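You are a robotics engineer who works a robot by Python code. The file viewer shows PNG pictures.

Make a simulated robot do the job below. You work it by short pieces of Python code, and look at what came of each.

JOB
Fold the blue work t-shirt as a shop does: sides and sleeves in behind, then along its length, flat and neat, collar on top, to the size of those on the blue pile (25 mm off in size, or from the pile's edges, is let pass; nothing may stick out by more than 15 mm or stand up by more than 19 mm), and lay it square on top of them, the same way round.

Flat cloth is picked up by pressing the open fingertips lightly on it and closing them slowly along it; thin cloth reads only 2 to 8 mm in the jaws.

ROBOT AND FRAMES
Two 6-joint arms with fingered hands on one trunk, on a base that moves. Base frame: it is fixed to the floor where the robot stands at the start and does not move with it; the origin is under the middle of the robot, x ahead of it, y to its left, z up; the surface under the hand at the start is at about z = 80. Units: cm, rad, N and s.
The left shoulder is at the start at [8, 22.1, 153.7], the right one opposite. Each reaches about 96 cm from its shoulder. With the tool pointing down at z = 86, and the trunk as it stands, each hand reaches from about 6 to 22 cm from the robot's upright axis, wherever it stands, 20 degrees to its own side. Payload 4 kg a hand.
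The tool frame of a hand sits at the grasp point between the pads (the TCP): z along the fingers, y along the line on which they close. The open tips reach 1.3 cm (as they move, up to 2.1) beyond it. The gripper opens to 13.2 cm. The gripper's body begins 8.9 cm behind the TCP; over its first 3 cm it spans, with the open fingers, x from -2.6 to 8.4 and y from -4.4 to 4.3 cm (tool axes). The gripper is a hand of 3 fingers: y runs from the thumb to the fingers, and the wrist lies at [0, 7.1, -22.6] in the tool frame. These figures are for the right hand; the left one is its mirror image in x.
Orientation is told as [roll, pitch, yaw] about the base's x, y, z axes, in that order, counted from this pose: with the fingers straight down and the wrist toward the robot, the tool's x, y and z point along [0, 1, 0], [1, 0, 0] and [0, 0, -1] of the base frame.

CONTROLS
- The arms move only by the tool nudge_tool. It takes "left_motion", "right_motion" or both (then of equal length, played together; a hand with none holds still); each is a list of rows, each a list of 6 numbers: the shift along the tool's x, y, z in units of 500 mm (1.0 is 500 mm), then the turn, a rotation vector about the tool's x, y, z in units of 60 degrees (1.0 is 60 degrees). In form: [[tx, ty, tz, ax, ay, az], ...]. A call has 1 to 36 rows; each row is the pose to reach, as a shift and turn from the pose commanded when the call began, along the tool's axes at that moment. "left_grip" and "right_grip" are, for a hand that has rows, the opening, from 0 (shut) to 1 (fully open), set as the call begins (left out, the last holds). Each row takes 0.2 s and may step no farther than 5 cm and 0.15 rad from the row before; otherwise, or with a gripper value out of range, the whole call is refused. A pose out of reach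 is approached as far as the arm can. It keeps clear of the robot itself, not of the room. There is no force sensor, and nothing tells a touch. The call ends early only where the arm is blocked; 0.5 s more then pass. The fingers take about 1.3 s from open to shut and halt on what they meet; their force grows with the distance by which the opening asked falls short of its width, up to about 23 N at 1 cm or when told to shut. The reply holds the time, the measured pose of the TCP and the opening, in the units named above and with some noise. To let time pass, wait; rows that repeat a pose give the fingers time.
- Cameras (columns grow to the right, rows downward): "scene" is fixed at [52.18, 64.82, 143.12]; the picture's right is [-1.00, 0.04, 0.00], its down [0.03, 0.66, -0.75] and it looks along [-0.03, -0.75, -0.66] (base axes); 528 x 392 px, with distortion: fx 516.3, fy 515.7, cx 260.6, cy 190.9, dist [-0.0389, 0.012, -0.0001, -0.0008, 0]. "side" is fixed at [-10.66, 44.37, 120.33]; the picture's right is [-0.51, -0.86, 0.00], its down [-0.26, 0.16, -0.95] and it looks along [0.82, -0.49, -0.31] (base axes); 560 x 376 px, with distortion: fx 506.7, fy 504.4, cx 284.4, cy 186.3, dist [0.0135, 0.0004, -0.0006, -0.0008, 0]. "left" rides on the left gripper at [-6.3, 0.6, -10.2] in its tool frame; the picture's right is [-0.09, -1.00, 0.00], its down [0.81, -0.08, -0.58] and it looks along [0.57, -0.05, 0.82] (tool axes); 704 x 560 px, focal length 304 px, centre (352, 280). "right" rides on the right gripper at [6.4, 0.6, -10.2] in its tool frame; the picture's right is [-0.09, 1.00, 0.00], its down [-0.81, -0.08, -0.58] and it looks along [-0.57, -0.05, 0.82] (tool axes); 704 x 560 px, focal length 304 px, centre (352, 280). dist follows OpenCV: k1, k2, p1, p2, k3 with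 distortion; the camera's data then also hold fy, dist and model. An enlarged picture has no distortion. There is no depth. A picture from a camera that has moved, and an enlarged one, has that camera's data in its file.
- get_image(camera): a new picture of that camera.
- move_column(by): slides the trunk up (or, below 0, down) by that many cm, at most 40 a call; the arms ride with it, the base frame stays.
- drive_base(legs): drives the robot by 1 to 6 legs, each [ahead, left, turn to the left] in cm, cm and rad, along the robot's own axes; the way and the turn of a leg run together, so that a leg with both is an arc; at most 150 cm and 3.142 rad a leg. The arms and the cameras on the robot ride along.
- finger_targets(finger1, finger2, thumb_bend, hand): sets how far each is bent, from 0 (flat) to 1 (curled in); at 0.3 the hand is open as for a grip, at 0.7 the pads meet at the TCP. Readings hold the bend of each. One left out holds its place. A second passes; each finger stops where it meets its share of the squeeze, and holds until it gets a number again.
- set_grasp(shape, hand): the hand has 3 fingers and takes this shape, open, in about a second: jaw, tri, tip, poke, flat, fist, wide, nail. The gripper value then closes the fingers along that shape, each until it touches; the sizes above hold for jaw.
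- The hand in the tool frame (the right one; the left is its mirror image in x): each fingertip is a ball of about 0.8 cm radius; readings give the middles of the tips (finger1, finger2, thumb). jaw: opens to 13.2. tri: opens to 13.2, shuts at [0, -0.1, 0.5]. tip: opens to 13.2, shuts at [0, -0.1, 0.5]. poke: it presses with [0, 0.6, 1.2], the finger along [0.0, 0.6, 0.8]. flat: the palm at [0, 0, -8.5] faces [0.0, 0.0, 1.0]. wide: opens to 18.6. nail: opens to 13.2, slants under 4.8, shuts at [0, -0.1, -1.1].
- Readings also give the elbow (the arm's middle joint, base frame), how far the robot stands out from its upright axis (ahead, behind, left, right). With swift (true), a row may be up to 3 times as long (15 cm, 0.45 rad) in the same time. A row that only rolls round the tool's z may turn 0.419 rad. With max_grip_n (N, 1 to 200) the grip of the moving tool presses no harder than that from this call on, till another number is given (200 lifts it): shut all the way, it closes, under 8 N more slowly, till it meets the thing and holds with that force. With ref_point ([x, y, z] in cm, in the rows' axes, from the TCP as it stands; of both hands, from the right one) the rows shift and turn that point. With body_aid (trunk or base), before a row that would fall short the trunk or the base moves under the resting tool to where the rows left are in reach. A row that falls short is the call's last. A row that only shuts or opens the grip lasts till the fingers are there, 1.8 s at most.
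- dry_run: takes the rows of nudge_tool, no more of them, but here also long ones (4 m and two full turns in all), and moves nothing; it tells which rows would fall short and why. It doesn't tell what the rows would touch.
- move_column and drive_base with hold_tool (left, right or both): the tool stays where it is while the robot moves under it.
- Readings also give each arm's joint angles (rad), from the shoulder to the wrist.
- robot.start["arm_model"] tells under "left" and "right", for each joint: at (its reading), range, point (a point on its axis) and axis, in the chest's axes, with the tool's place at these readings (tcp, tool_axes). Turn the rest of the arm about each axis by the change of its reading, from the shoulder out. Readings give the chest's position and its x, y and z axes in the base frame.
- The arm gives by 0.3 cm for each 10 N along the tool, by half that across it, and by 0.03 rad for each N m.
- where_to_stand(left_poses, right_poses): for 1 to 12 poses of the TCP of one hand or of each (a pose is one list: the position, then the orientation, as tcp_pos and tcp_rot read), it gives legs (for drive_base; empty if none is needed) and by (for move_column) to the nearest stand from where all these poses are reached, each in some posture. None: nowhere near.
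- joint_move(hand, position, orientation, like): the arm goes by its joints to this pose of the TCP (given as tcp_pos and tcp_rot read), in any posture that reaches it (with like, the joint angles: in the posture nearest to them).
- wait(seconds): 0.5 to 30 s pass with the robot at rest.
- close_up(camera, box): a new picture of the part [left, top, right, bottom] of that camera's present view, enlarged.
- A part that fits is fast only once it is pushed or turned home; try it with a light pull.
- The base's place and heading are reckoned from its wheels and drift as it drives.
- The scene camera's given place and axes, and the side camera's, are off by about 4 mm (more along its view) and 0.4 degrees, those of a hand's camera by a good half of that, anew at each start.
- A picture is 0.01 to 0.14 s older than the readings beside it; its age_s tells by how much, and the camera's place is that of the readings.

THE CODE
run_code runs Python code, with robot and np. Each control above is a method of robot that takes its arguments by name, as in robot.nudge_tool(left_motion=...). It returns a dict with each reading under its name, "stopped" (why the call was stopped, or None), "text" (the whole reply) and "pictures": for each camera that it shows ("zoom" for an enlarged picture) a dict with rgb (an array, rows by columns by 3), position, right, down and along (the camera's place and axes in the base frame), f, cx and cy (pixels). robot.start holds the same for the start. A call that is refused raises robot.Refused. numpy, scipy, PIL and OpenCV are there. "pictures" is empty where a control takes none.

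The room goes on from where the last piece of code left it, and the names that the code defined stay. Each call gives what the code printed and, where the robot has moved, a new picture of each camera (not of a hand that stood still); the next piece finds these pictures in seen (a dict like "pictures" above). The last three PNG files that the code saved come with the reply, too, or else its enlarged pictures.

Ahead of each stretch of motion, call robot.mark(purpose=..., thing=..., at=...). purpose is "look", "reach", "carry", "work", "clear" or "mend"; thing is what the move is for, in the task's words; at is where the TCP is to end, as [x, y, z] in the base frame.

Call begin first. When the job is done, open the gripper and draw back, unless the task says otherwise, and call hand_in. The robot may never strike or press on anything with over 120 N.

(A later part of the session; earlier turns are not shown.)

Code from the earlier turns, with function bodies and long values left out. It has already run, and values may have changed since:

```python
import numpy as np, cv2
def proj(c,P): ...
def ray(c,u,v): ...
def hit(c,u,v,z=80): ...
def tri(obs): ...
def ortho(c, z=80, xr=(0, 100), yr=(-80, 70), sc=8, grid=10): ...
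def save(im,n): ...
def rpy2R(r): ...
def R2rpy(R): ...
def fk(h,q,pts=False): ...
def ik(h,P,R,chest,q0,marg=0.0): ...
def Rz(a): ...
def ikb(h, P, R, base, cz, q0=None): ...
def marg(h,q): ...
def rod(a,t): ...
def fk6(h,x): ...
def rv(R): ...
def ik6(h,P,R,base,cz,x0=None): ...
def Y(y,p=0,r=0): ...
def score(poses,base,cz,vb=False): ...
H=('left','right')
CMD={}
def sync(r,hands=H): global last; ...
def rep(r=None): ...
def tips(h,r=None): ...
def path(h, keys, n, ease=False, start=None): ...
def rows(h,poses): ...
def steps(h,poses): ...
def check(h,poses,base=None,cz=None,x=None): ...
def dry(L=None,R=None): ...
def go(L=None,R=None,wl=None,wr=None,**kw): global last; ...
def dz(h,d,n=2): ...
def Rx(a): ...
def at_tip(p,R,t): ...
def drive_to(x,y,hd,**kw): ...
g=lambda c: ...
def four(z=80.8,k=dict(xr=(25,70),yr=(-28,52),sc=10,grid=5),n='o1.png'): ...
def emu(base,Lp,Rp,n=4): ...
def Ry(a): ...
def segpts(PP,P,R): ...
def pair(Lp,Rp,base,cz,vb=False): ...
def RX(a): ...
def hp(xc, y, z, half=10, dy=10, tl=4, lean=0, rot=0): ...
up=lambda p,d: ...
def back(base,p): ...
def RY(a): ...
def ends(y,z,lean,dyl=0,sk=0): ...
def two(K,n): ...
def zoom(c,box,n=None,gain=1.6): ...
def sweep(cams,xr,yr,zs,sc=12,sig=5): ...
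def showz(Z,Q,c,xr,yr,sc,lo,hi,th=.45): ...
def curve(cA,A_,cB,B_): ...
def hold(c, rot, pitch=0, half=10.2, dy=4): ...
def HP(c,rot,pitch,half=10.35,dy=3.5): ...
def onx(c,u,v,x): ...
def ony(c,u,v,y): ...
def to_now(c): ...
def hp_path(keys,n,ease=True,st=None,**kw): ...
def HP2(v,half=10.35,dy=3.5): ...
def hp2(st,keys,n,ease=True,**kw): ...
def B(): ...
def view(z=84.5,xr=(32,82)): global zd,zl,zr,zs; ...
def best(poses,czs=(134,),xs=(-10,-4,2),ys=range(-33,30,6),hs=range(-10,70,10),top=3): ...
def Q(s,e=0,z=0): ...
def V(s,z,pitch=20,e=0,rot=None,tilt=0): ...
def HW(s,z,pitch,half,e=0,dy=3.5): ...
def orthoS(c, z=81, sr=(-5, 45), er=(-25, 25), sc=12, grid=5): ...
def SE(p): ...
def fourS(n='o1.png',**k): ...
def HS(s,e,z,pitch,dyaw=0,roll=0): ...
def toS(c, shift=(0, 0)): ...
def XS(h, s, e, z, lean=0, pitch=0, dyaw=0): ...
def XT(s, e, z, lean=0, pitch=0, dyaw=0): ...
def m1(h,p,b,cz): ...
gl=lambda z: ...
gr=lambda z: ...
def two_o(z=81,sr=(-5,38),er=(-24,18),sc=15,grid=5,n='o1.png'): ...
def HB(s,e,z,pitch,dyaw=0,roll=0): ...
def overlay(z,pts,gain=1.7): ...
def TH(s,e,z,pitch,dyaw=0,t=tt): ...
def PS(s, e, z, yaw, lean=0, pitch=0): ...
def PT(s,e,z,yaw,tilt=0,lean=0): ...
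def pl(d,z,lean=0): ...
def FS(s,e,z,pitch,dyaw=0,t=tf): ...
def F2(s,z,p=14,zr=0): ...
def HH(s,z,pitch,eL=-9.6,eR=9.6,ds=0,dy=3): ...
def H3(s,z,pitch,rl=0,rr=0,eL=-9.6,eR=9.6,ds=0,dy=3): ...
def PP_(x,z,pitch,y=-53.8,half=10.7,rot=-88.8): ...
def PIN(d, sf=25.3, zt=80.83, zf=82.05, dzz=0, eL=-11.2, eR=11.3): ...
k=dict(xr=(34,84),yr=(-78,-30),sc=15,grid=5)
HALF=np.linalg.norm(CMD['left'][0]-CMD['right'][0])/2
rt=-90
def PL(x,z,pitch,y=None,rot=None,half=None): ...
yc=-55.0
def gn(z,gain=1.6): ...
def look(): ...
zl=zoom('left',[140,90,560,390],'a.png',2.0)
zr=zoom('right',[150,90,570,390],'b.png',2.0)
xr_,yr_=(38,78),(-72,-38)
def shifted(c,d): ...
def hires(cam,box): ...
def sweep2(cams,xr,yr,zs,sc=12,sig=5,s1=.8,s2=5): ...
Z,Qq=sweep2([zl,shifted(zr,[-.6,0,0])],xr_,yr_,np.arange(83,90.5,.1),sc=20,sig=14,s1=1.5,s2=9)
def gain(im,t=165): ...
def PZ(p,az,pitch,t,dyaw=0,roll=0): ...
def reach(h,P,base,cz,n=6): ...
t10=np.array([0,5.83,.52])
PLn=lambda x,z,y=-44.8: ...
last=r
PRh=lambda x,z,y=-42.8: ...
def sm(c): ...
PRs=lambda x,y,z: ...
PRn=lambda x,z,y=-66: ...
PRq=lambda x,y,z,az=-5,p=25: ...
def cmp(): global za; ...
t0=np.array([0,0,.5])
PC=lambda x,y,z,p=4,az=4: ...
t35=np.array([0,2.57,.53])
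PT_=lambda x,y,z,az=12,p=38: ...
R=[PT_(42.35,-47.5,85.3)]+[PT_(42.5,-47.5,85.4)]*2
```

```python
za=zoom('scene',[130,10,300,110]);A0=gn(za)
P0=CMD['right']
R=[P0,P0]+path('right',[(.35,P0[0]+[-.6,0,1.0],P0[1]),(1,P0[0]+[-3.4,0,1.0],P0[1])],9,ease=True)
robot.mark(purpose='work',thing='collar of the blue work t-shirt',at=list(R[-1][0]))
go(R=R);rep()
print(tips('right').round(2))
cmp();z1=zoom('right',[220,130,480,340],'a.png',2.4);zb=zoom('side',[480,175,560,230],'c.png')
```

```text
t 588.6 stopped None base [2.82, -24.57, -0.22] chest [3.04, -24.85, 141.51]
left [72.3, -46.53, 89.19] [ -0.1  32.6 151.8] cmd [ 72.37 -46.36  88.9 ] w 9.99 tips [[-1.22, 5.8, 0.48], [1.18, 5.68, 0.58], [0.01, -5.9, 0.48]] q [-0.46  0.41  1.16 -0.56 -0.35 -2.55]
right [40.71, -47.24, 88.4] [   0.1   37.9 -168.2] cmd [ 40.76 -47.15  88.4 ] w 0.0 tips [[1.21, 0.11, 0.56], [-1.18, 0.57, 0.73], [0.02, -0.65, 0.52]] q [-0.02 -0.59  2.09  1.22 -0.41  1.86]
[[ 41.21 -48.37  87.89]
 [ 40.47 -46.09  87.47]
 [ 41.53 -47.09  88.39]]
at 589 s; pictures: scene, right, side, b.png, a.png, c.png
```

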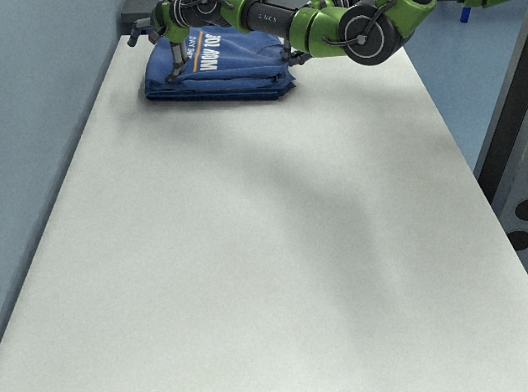

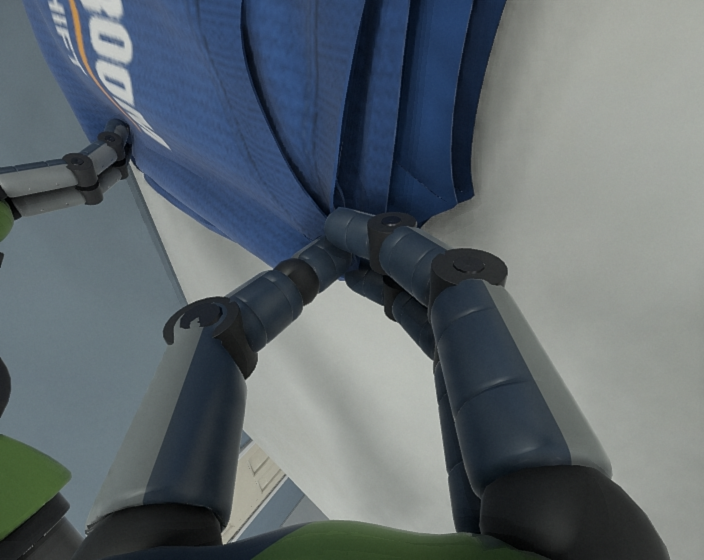

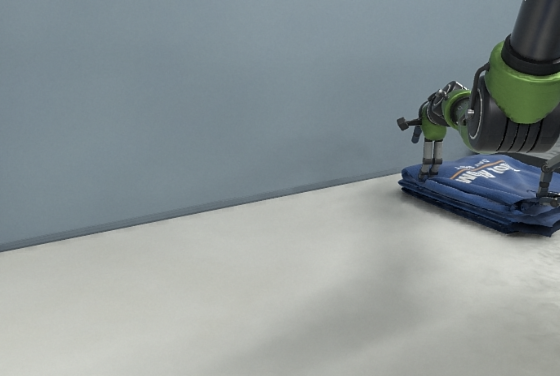

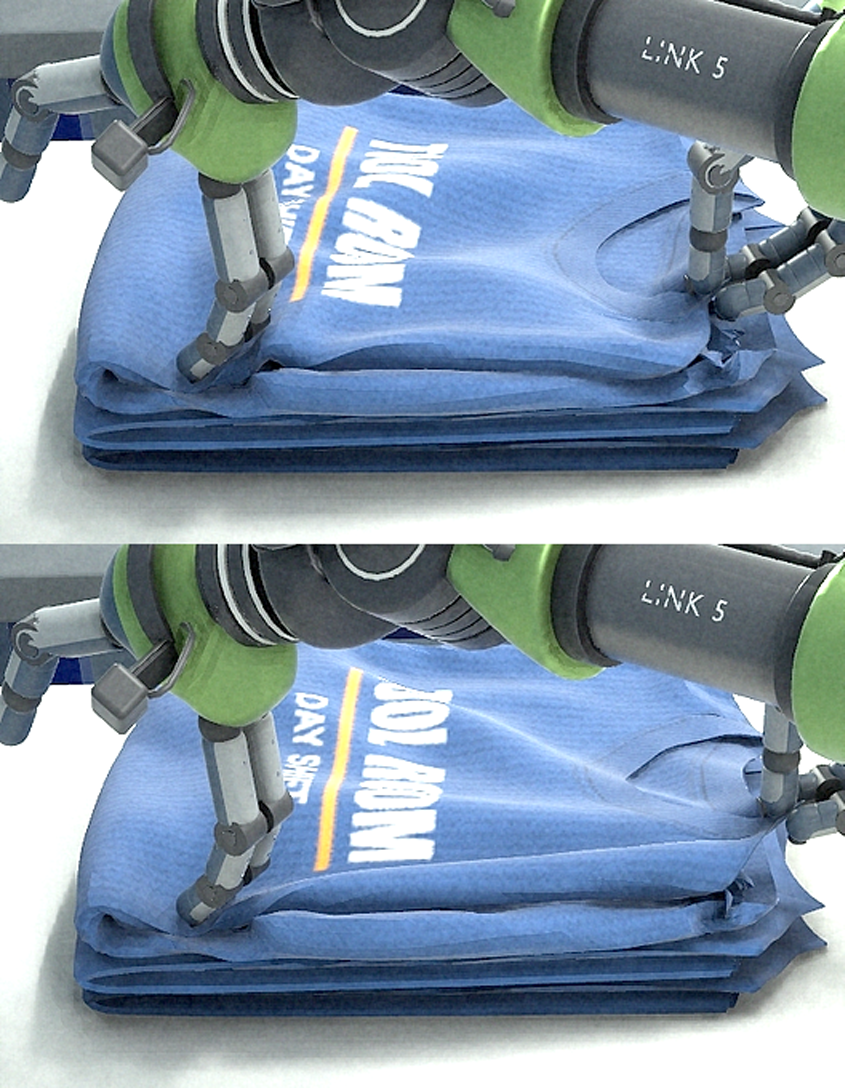

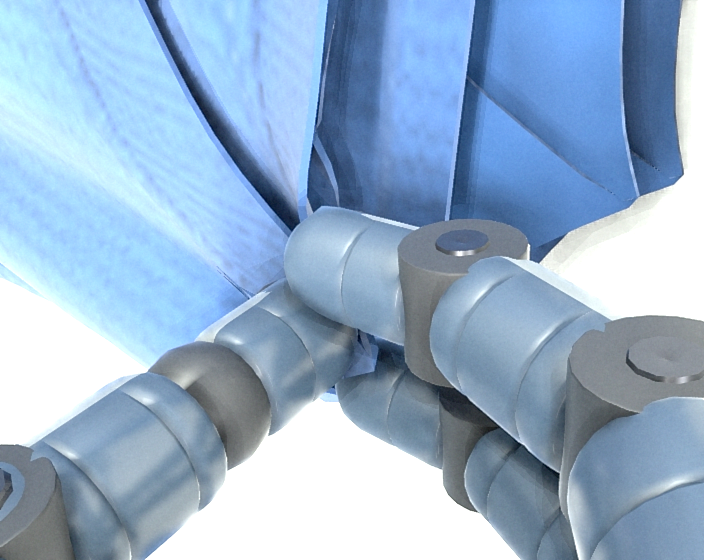

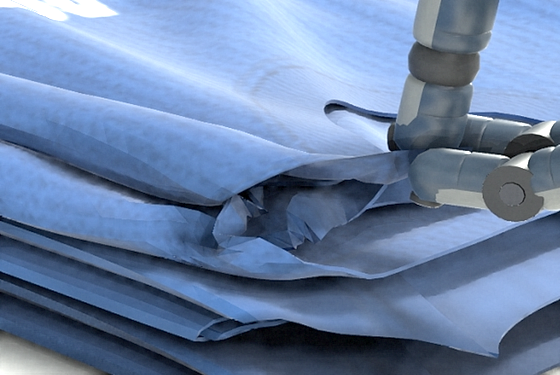

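```python
A0=gn(za)
P0=CMD['right']
L=path('left',[(.5,*PLn(68.5,88.5,-44.2)),(1,*PLn(67,92,-43))],10)
R=[P0]*3+path('right',[(1,P0[0]+[-1.9,.2,.8],P0[1])],7,ease=True)
robot.mark(purpose='work',thing='collar of the blue work t-shirt',at=list(R[-1][0]))
go(L,R);rep()
print(tips('right').round(2))
cmp();look()
save(gain(ortho(g('left'),z=86.5,xr=(50,80),yr=(-74,-36),sc=20,grid=2)),'c.png')
```

```text
t 591.3 stopped None base [2.82, -24.57, -0.22] chest [3.07, -24.87, 141.51]
left [70.97, -45.27, 95.69] [ -0.2  32.9 151.9] cmd [ 71.07 -45.16  95.61] w 9.88 tips [[-1.22, 5.8, 0.48], [1.19, 5.92, 0.46], [0.01, -5.9, 0.48]] q [-0.46  0.35  1.43 -0.36 -0.54 -2.77]
right [38.82, -47.04, 89.19] [   0.1   37.8 -168.2] cmd [ 38.86 -46.95  89.2 ] w 0.0 tips [[1.21, 0.11, 0.56], [-1.18, 0.57, 0.73], [0.02, -0.65, 0.52]] q [-0.01 -0.65  2.14  1.24 -0.42  1.84]
[[ 39.32 -48.17  88.68]
 [ 38.58 -45.89  88.26]
 [ 39.64 -46.89  89.18]]
at 591 s; pictures: scene, right, left, side, b.png, a.png, c.png
```

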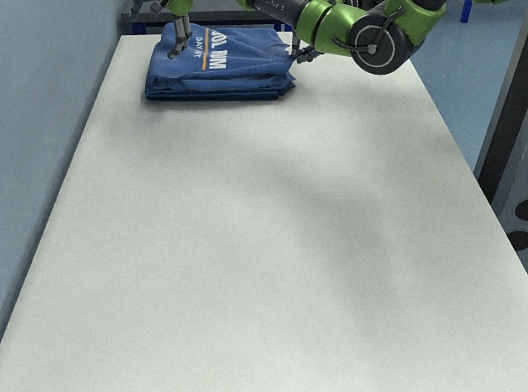

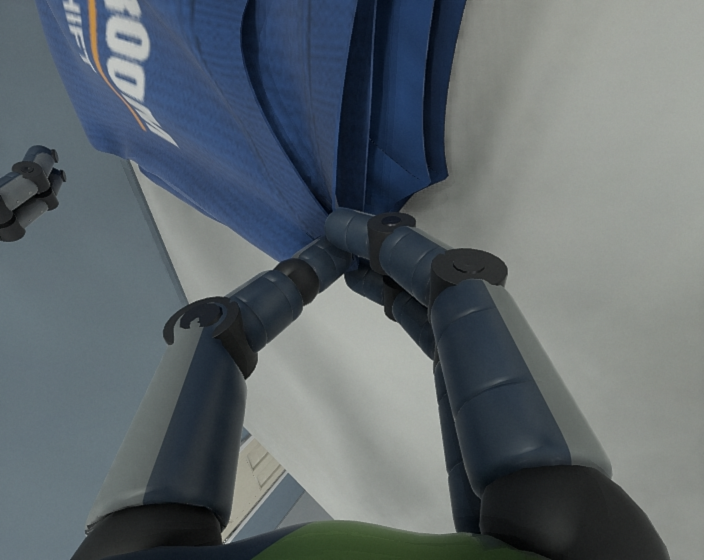

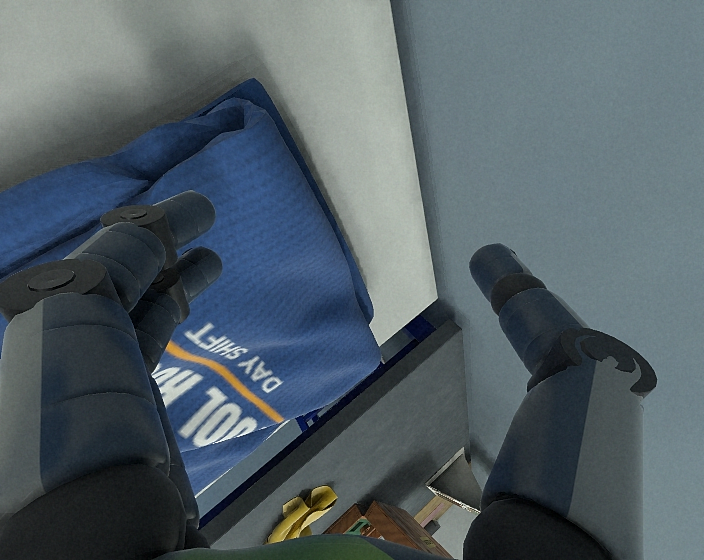

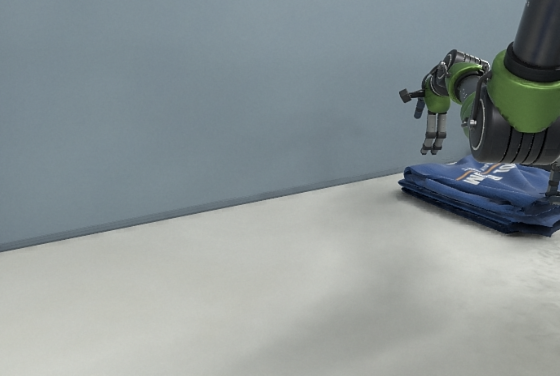

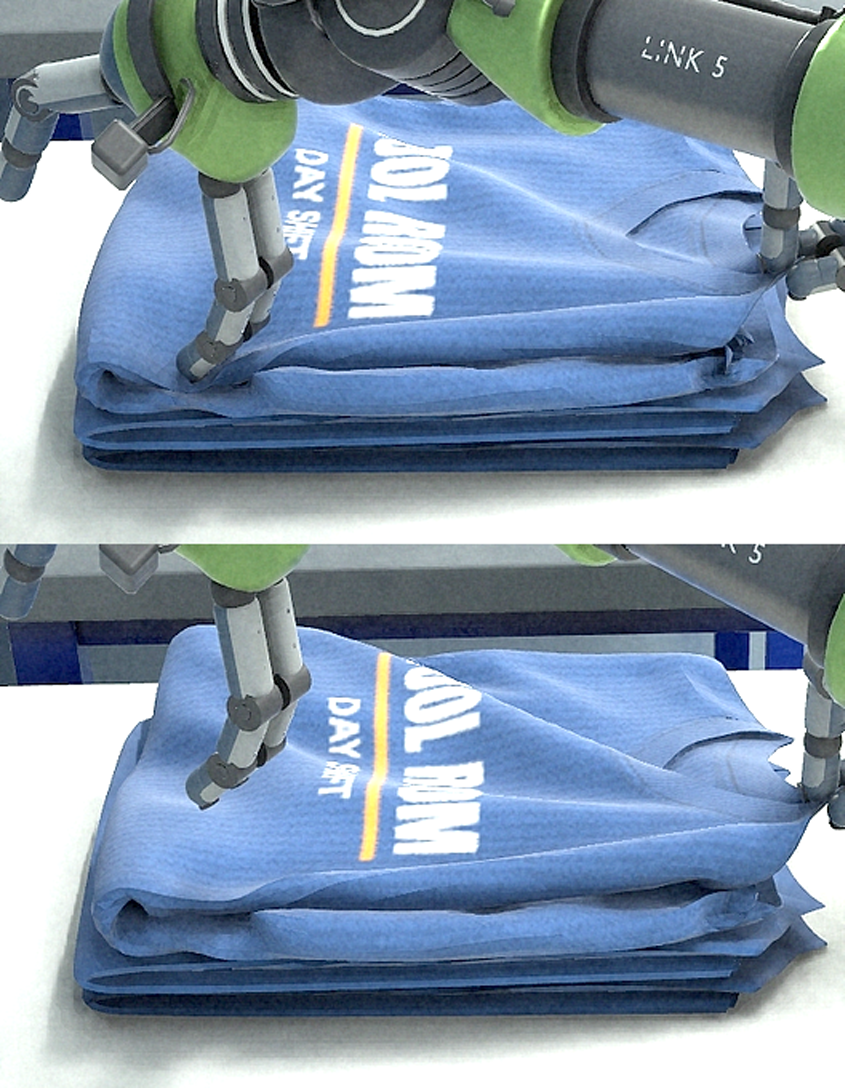

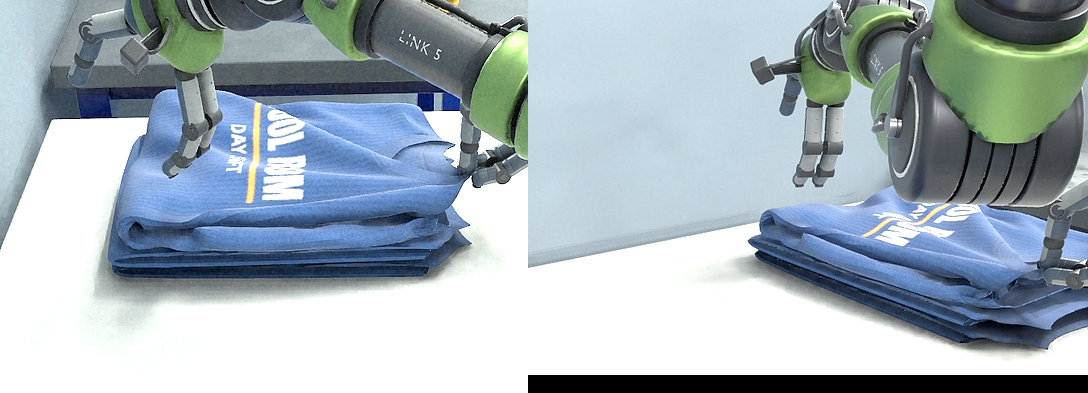

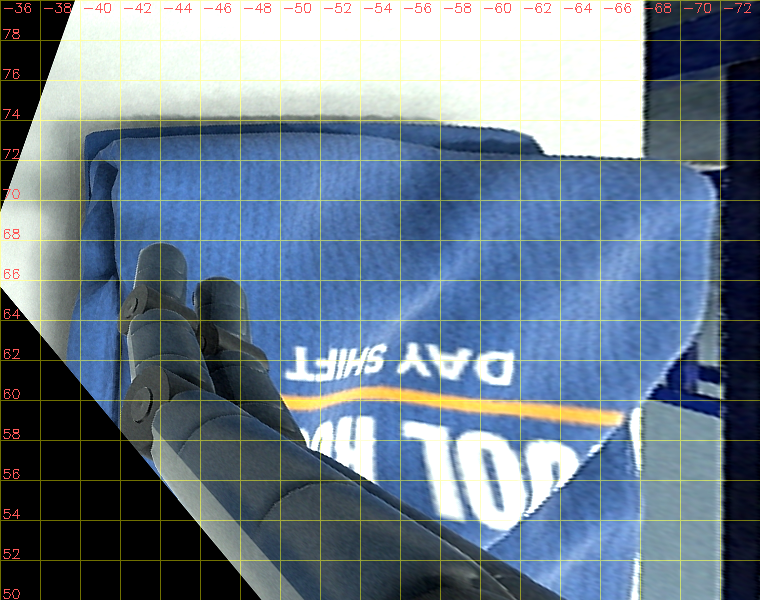

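```python
A0=gn(za)
P0=CMD['right']
R=path('right',[(1,P0[0]+[0,0,-3.0],P0[1])],5,ease=True)
robot.mark(purpose='work',thing='collar of the blue work t-shirt',at=list(R[-1][0]))
go(R=R)
P0=CMD['right']
R=[(P0[0]+[-.2,0,.5],P0[1]),(P0[0]+[-.5,0,.9],P0[1])]
R+=path('right',[(.35,P0[0]+[-2.8,-1,2.5],P0[1]),(1,*PT_(36,-63,92,0,32))],10,start=R[-1]);check('right',R,B())
robot.mark(purpose='reach',thing='collar of the blue work t-shirt',at=list(R[-1][0]))
go(R=R,wr=3.5,max_grip_n=16);rep()
cmp();look()
save(gain(ortho(g('right'),z=85.8,xr=(34,76),yr=(-74,-38),sc=20,grid=2)),'c.png')
```

```text
right steps (np.float64(3.7), np.float64(0.057)) err 0.01 margin 0.32 elbow z 107 wrist x 20
t 594.5 stopped None base [2.82, -24.57, -0.22] chest [3.09, -24.86, 141.51]
left [71.0, -45.26, 95.66] [ -0.2  32.9 151.9] cmd [ 71.07 -45.16  95.61] w 9.88 tips [[-1.22, 5.8, 0.48], [1.19, 5.92, 0.46], [0.01, -5.9, 0.48]] q [-0.46  0.35  1.43 -0.36 -0.54 -2.77]
right [35.97, -48.66, 89.13] [   0.1   37.8 -168.1] cmd [ 37.9  -63.    93.81] w 3.52 tips [[1.15, 2.56, 0.52], [-1.14, 2.6, 0.49], [-0.07, -2.71, 0.4]] q [ 0.17 -0.71  2.16  1.38 -0.59  1.66]
at 594 s; pictures: scene, right, side, b.png, a.png, c.png
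```

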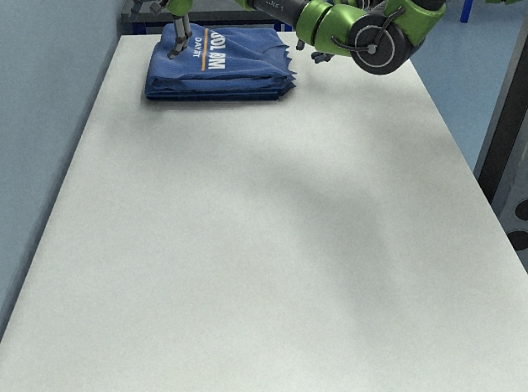

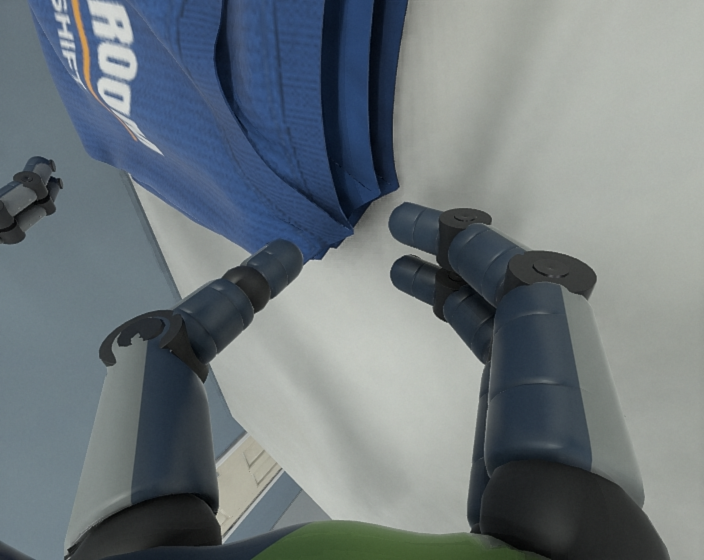

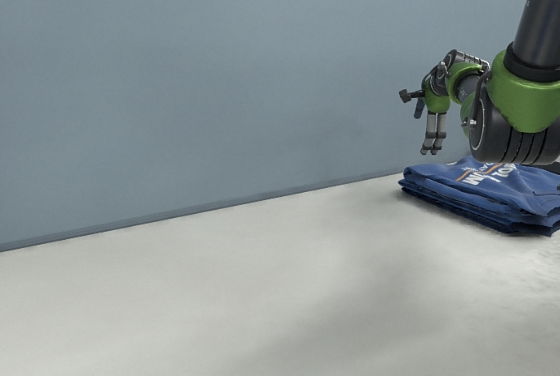

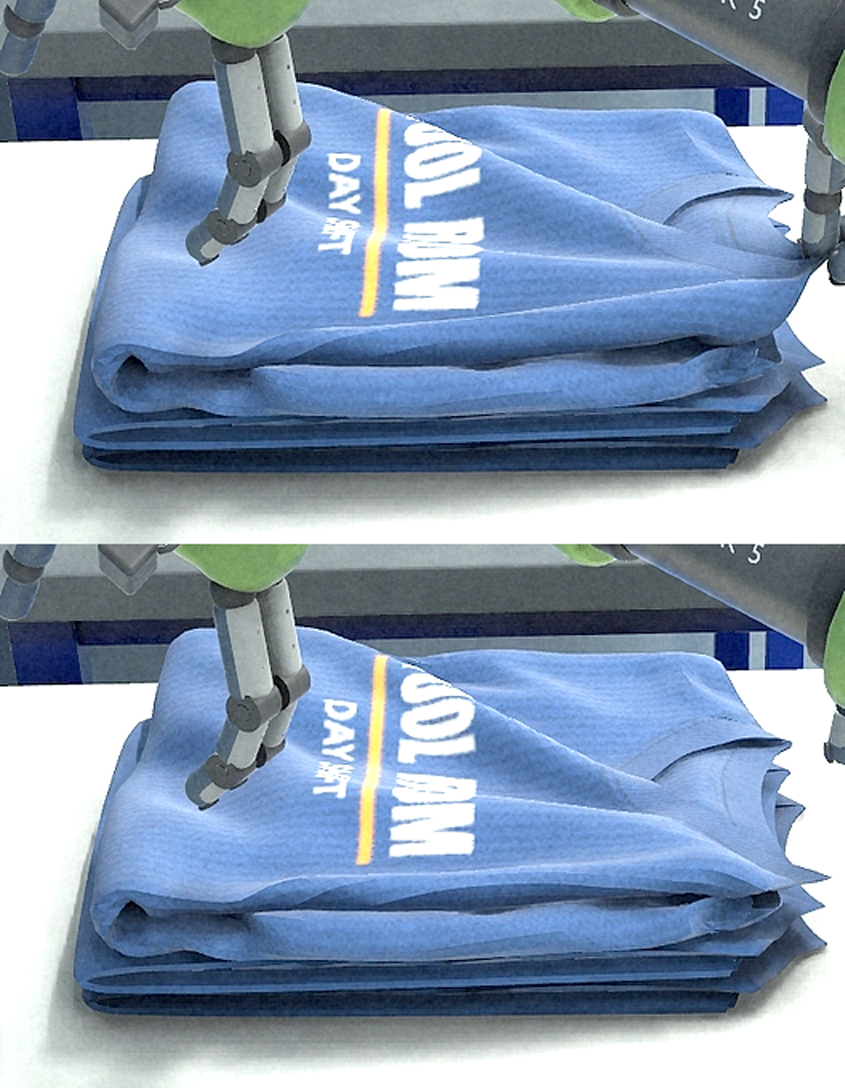

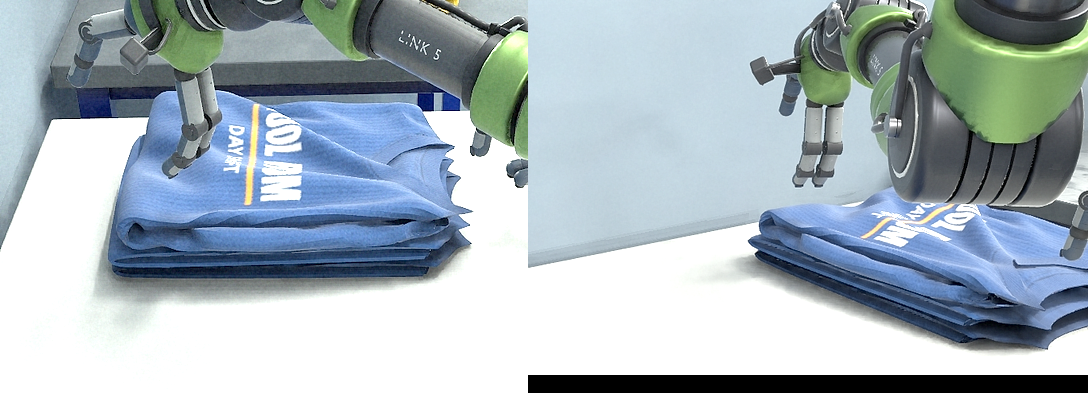

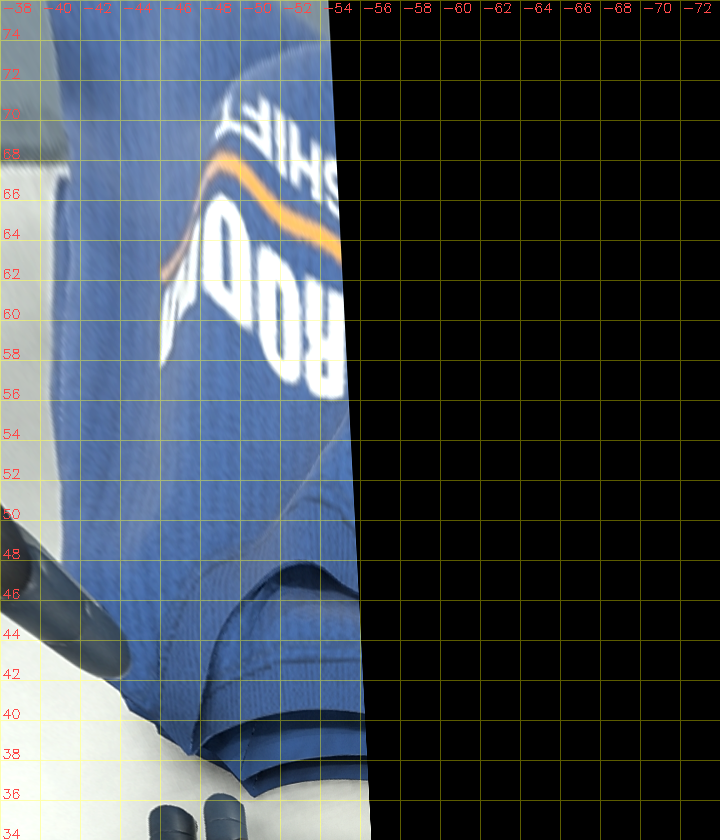

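```python
print(last['text'][:700])
sync(last,['right'])
for tgt in [PT_(38,-63,92,0,28),PT_(39,-63,92,-5,20)]:
    P0=CMD['right']
    R=path('right',[(.3,P0[0]+[2,-2,3],P0[1]),(1,*tgt)],9);check('right',R,B());print(dry(R=R)['text'][:500])
```

```text
t: 594.5
left_tcp_pos: [71.0, -45.26, 95.66]
left_tcp_rot: [-0.003, 0.574, 2.651]
left_grip_width: 9.88
left_shape: jaw
left_bend: [0.4, 0.39, 0.4]
left_fingertips: [[-1.22, 5.8, 0.48], [1.19, 5.92, 0.46], [0.01, -5.9, 0.48]]
left_joint angles: [-0.463, 0.346, 0.0, 1.433, -0.361, -0.539, -2.773]
left_elbow: [28.1, -15.1, 107.5]
right_tcp_pos: [35.97, -48.66, 89.13]
right_tcp_rot: [0.002, 0.66, -2.934]
right_grip_width: 3.52
right_shape: jaw
right_bend: [0.6, 0.6, 0.59]
right_fingertips: [[1.15, 2.56, 0.52], [-1.14, 2.6, 0.49], [-0.07, -2.71, 0.4]]
right_joint angles: [0.173, -0.714, 0.0, 2.161, 1.377, -0.593, 1.66]
right_elbow: [-14.1, -39.8, 110.7]
right hand out of reach, approached as far
right steps (np.float64(2.69), np.float64(0.069)) err 0.00 margin 0.32 elbow z 106 wrist x 23
right hand would fall short: row 1, 2, 3, 4, 5, 6, 7, 8, 9 (row 1: the arm would meet the robot's body; short by 1.2 cm and 0.0 rad; another posture of the arm reaches the last pose; with body_aid the robot looks for a place from which the rows are in reach)
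right fingertips at the last pose, as now bent (base frame): [[38.0, -64.2, 92.0], [38.1, -61.8, 92.0], [42.6, -63.0, 94.6]]
right steps (np.float64(2.77), np.float64(0.111)) err 0.00 margin 0.31 elbow z 105 wrist x 27
right hand would fall short: row 1, 2, 3, 4, 5, 6, 7, 8, 9 (row 1: the arm would meet the robot's body; short by 1.3 cm and 0.0 rad; another posture of the arm reaches the last pose; with body_aid the robot looks for a place from which the rows are in reach)
right fingertips at the last pose, as now bent (base frame): [[39.0, -64.2, 92.0], [39.2, -61.8, 92.0], [43.9, -63.5, 93.9]]
at 594 s; pictures: scene, side
```

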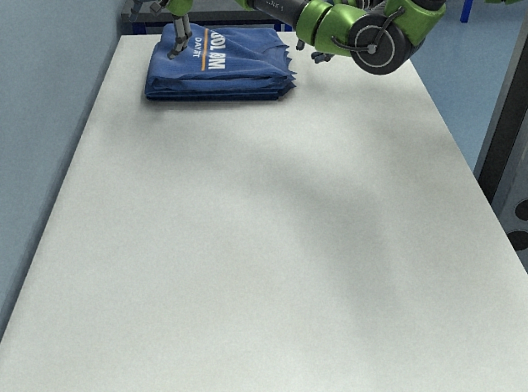

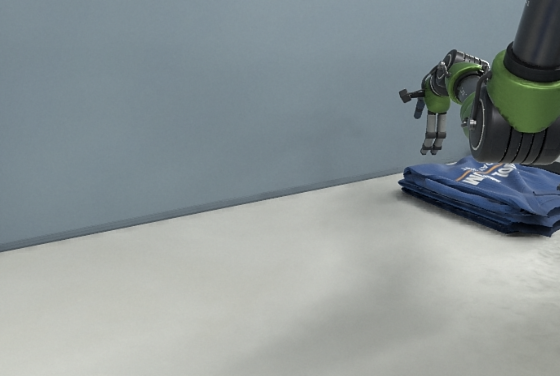

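```python
robot.mark(purpose='reach',thing='collar of the blue work t-shirt',at=[46,-66,100])
r=robot.move_column(by=11);last=r
for h in H: CMD[h]=(CMD[h][0]+[0,0,11],CMD[h][1])
Lp,Rp=HP2((54,yc,102,rt,15,0),half=HALF,dy=3)
L=path('left',[(1,*Lp)],10,ease=True);R=path('right',[(.3,CMD['right'][0]+[4,-3,0.5],CMD['right'][1]),(1,*Rp)],10,ease=True)
check('left',L,B());check('right',R,B());d=dry(L,R);print(d['text'][:300])
if 'short' not in d['text']:
    go(L,R,wl=11,wr=11);rep();look()
    save(np.hstack([gain(ortho(g('left'),z=86,**k)),gain(ortho(shifted(g('right'),[-.6,0,0]),z=86,**k))]),'b.png')
```

```text
left steps (np.float64(2.26), np.float64(0.069)) err 0.00 margin 0.29 elbow z 117 wrist x 54
right steps (np.float64(3.6), np.float64(0.09)) err 0.01 margin 0.41 elbow z 115 wrist x 41
right hand would fall short: row 3, 4, 5, 6, 7, 8, 9, 10 (row 3: the arm would meet the robot's body; short by 1.7 cm and 0.0 rad; another posture of the arm reaches the last pose; with body_aid the robot looks for a place from which the rows are in reach)
left fingertips at the last pose, as now be
at 596 s; pictures: scene, right, left, side
```

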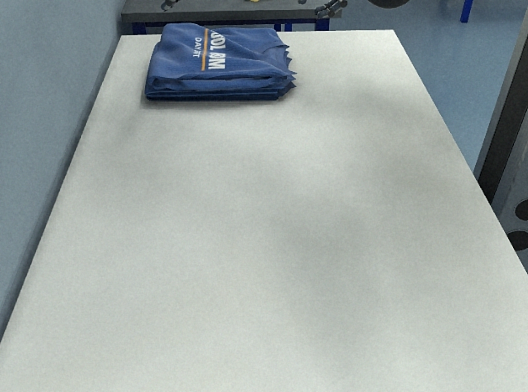

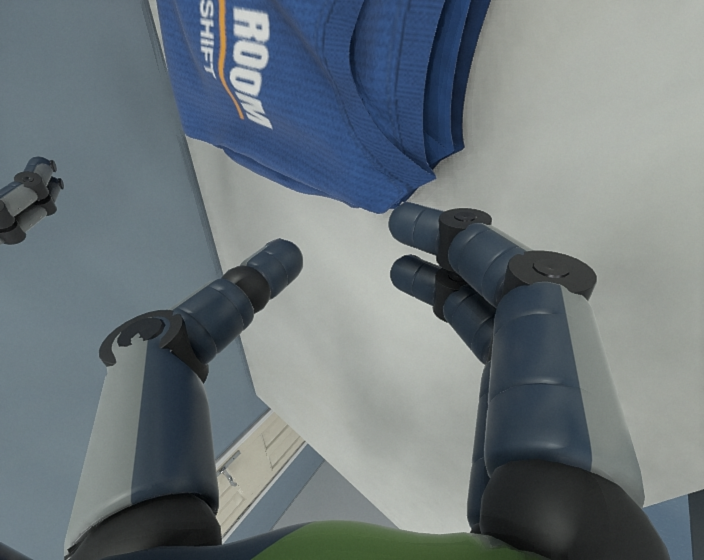

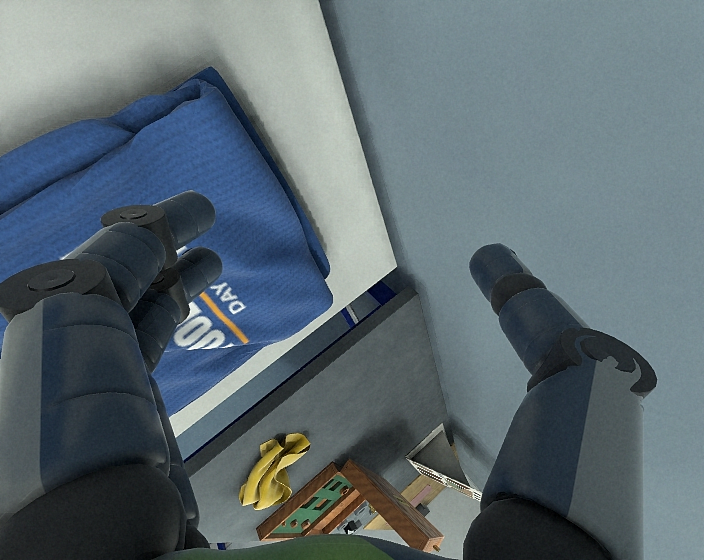

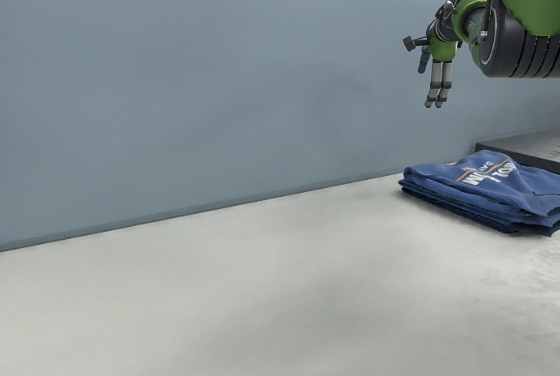

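```python
R=path('right',[(.45,*PZ((48,-50,100),8,20,t0)),(1,*Rp)],12,ease=True);L=path('left',[(1,*Lp)],12,ease=True)
check('right',R,B());d=dry(L,R);print(d['text'][:300])
if 'short' not in d['text']:
    go(L,R,wl=11,wr=11);rep();look()
    save(np.hstack([gain(ortho(g('left'),z=86,**k)),gain(ortho(shifted(g('right'),[-.6,0,0]),z=86,**k))]),'b.png')
```

```text
right steps (np.float64(3.37), np.float64(0.068)) err 0.01 margin 0.22 elbow z 115 wrist x 41
every row is in reach
left fingertips at the last pose, as now bent (base frame): [[48.5, -42.2, 100.1], [48.3, -44.6, 100.0], [59.7, -44.0, 103.2]]
right fingertips at the last pose, as now bent (base frame): [[51.8, -67.7, 100.9], [51.7, -65.3, 100.9], [56.7, -66.3, 102.3]]
t 599.1 stopped None base [2.82, -24.57, -0.22] chest [3.18, -25.0, 152.52]
left [53.93, -43.84, 102.02] [ -0.8  15.3 176.6] cmd [ 54.   -43.62 102.  ] w 10.8 tips [[-1.17, 6.29, 0.52], [1.23, 6.19, 0.55], [-0.01, -6.39, 0.4]] q [-0.77  0.22  1.61 -0.78 -1.24 -2.19]
right [53.98, -66.48, 102.01] [   0.7   15.1 -176.8] cmd [ 54.   -66.38 102.  ] w 11.13 tips [[1.22, 6.33, 0.59], [-1.25, 6.27, 0.58], [0.01, -6.35, 0.41]] q [ 0.27  0.06  1.82  0.5  -1.05  2.53]
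at 599 s; pictures: scene, right, left, side, a.png, b.png
```

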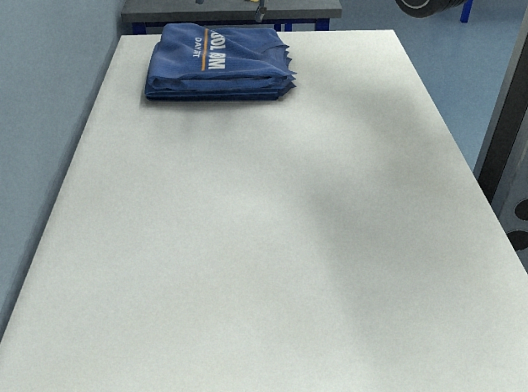

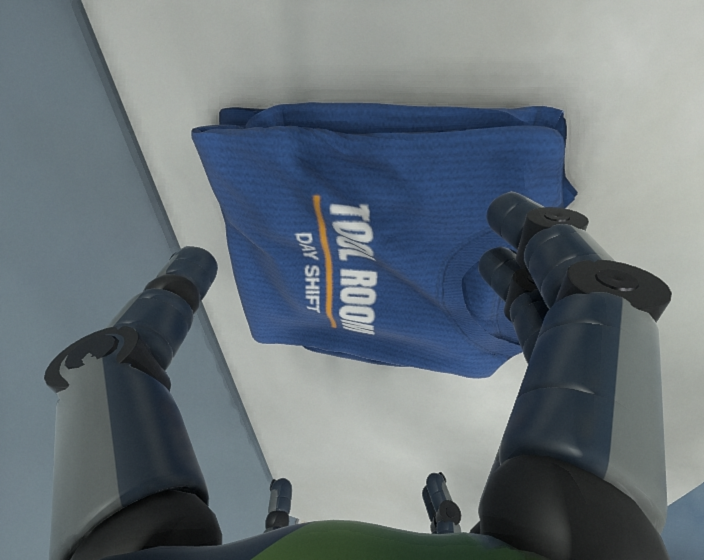

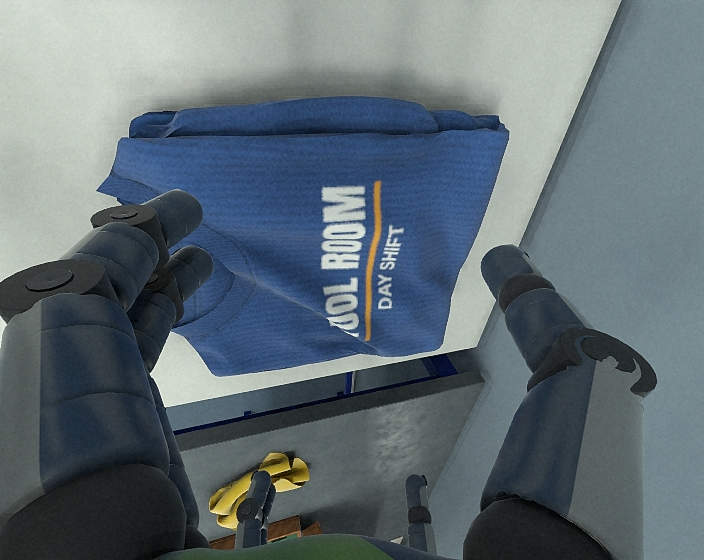

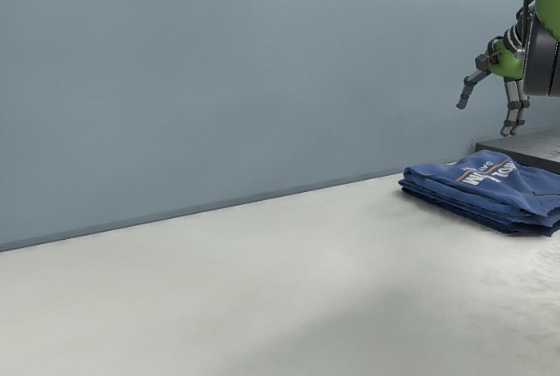

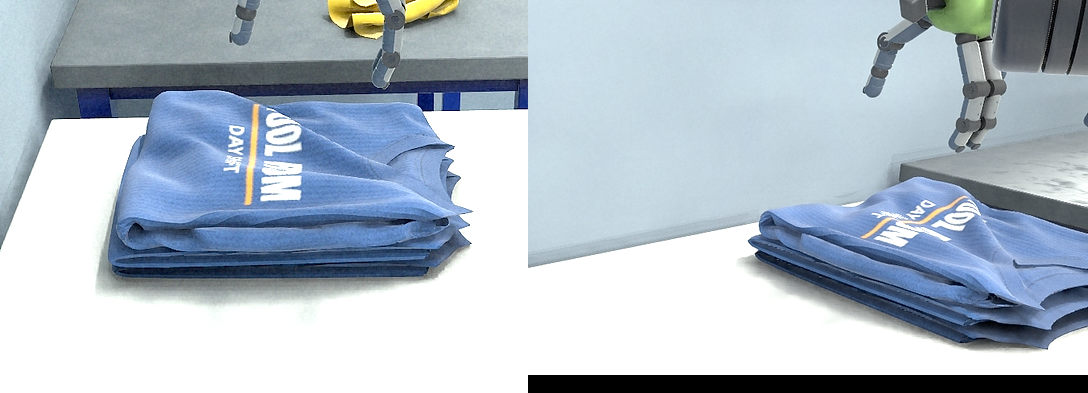

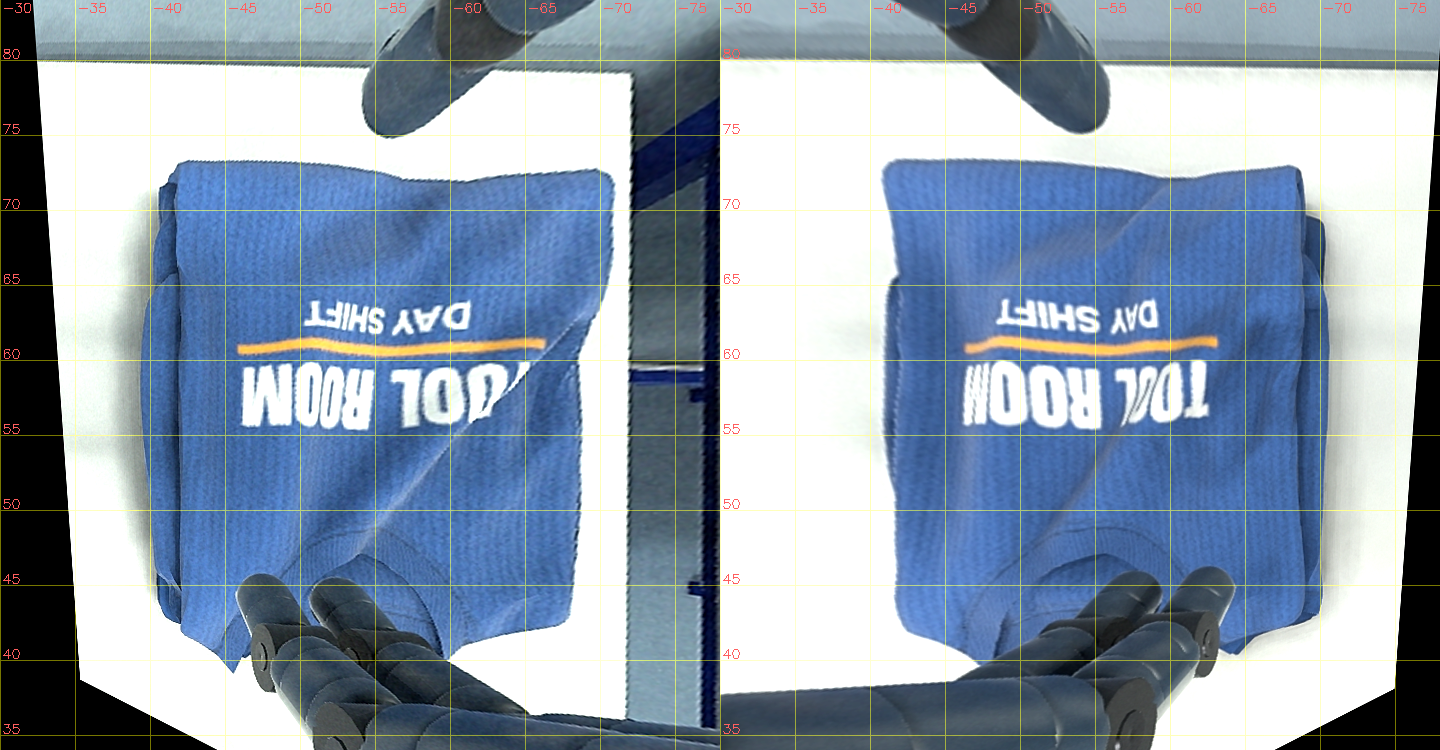

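```python
def hmap(n='a.png',bl=[90,80,530,400],br=[170,80,610,400],dx=-.6):
    global zl,zr,Z,Qq
    zl=hires('left',bl);zr=hires('right',br)
    Z,Qq=sweep2([zl,shifted(zr,[dx,0,0])],xr_,yr_,np.arange(83,91.5,.1),sc=20,sig=14,s1=1.5,s2=9)
    save(showz(Z,Qq,zl,xr_,yr_,20,83,91,th=.38),n)
hmap()
save(np.hstack([gn(zl,2),gn(zr,2)]),'b.png')
za=zoom('scene',[135,12,305,110]);zb=zoom('side',[390,135,560,240]);save(np.hstack([gn(za)[:375],gn(zb)[:375]]),'c.png')
```

```text
at 599 s; pictures: a.png, b.png, c.png
```

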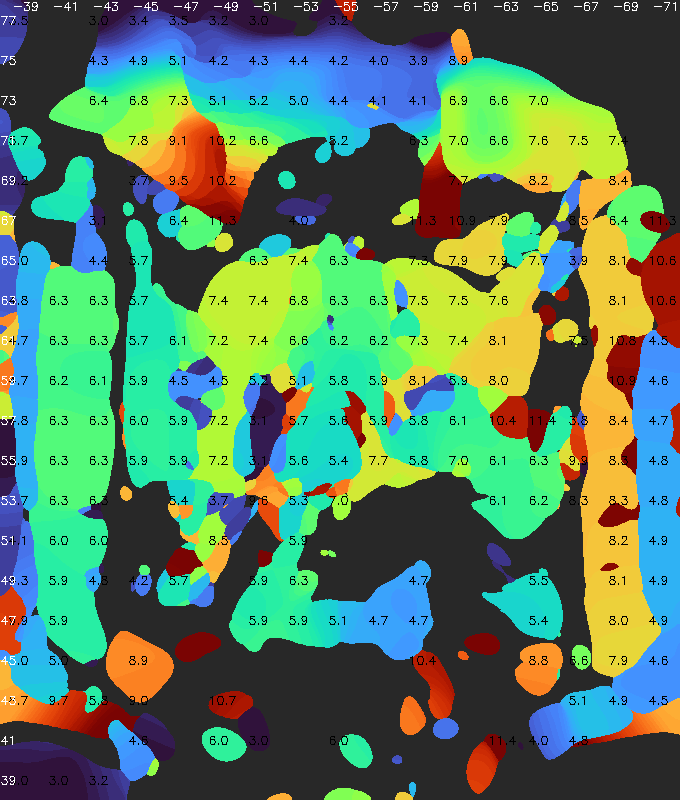

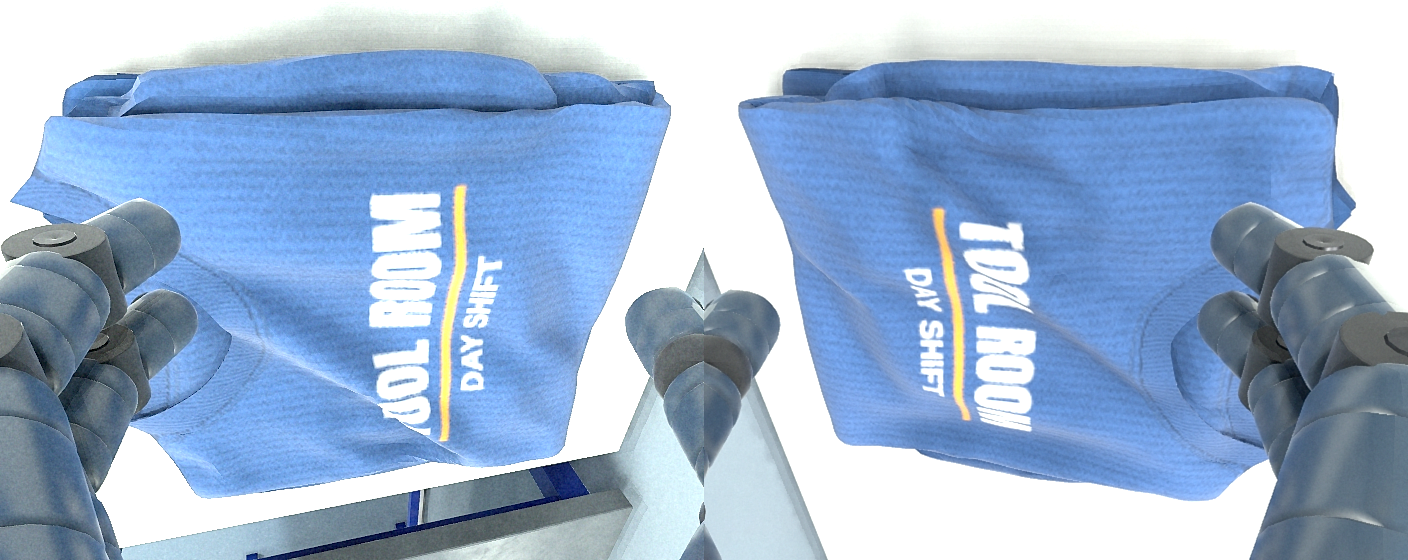

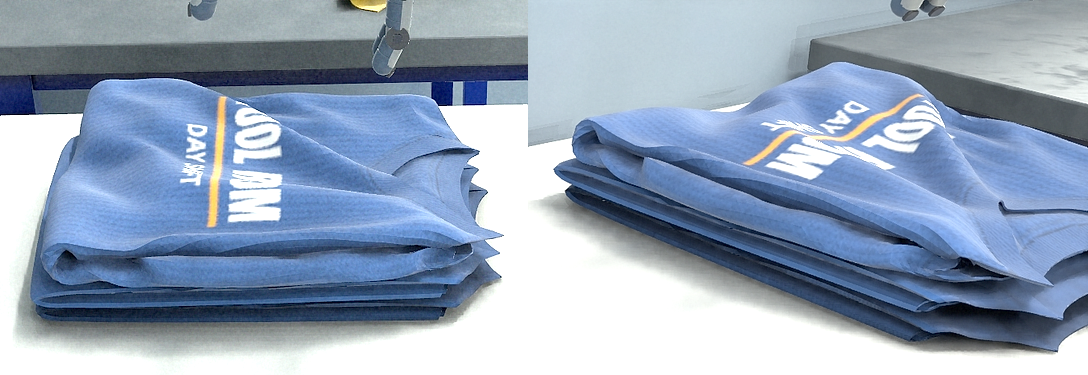

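```python
PLs=lambda x,y,z,az=0,p=22: PZ((x,y,z),az,p,t10)
R=path('right',[(.6,*PT_(38,-61.5,91,-3,28)),(1,*PT_(37.3,-60.8,86.3,-3,32))],14,ease=True)
L=path('left',[(1,*PLs(46.5,-45,89.5))],14,ease=True)
check('right',R,B());check('left',L,B());d=dry(L,R);print(d['text'][:400])
if 'short' not in d['text']:
    robot.mark(purpose='reach',thing='collar of the blue work t-shirt',at=list(R[-1][0]))
    go(L,R,wl=10,wr=3.5);rep()
    z1=zoom('right',[200,110,480,340],'b.png',2.4);za=zoom('scene',[240,15,310,85],'a.png')
    save(gain(ortho(g('right'),z=85,xr=(34,54),yr=(-72,-44),sc=30,grid=2)),'c.png')
```

```text
right steps (np.float64(2.67), np.float64(0.037)) err 0.00 margin 0.48 elbow z 115 wrist x 39
left steps (np.float64(0.93), np.float64(0.012)) err 0.01 margin 0.77 elbow z 116 wrist x 41
right hand would fall short: row 8, 9, 10, 11, 12, 13, 14 (row 8: the arm would meet the robot's body; short by 1.7 cm and 0.035 rad; the last pose is in reach with the trunk moved by 5.0 cm; with body_aid the robot looks for a place from which the rows are in reach)
left fingertips at the last pose, as now bent (base frame): [[46.0, -43.9, 89.4], [46.1, -46.3, 89.4], [57.7, -45.1, 94.2]]
right fi
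at 599 s; pictures: scene, side
```

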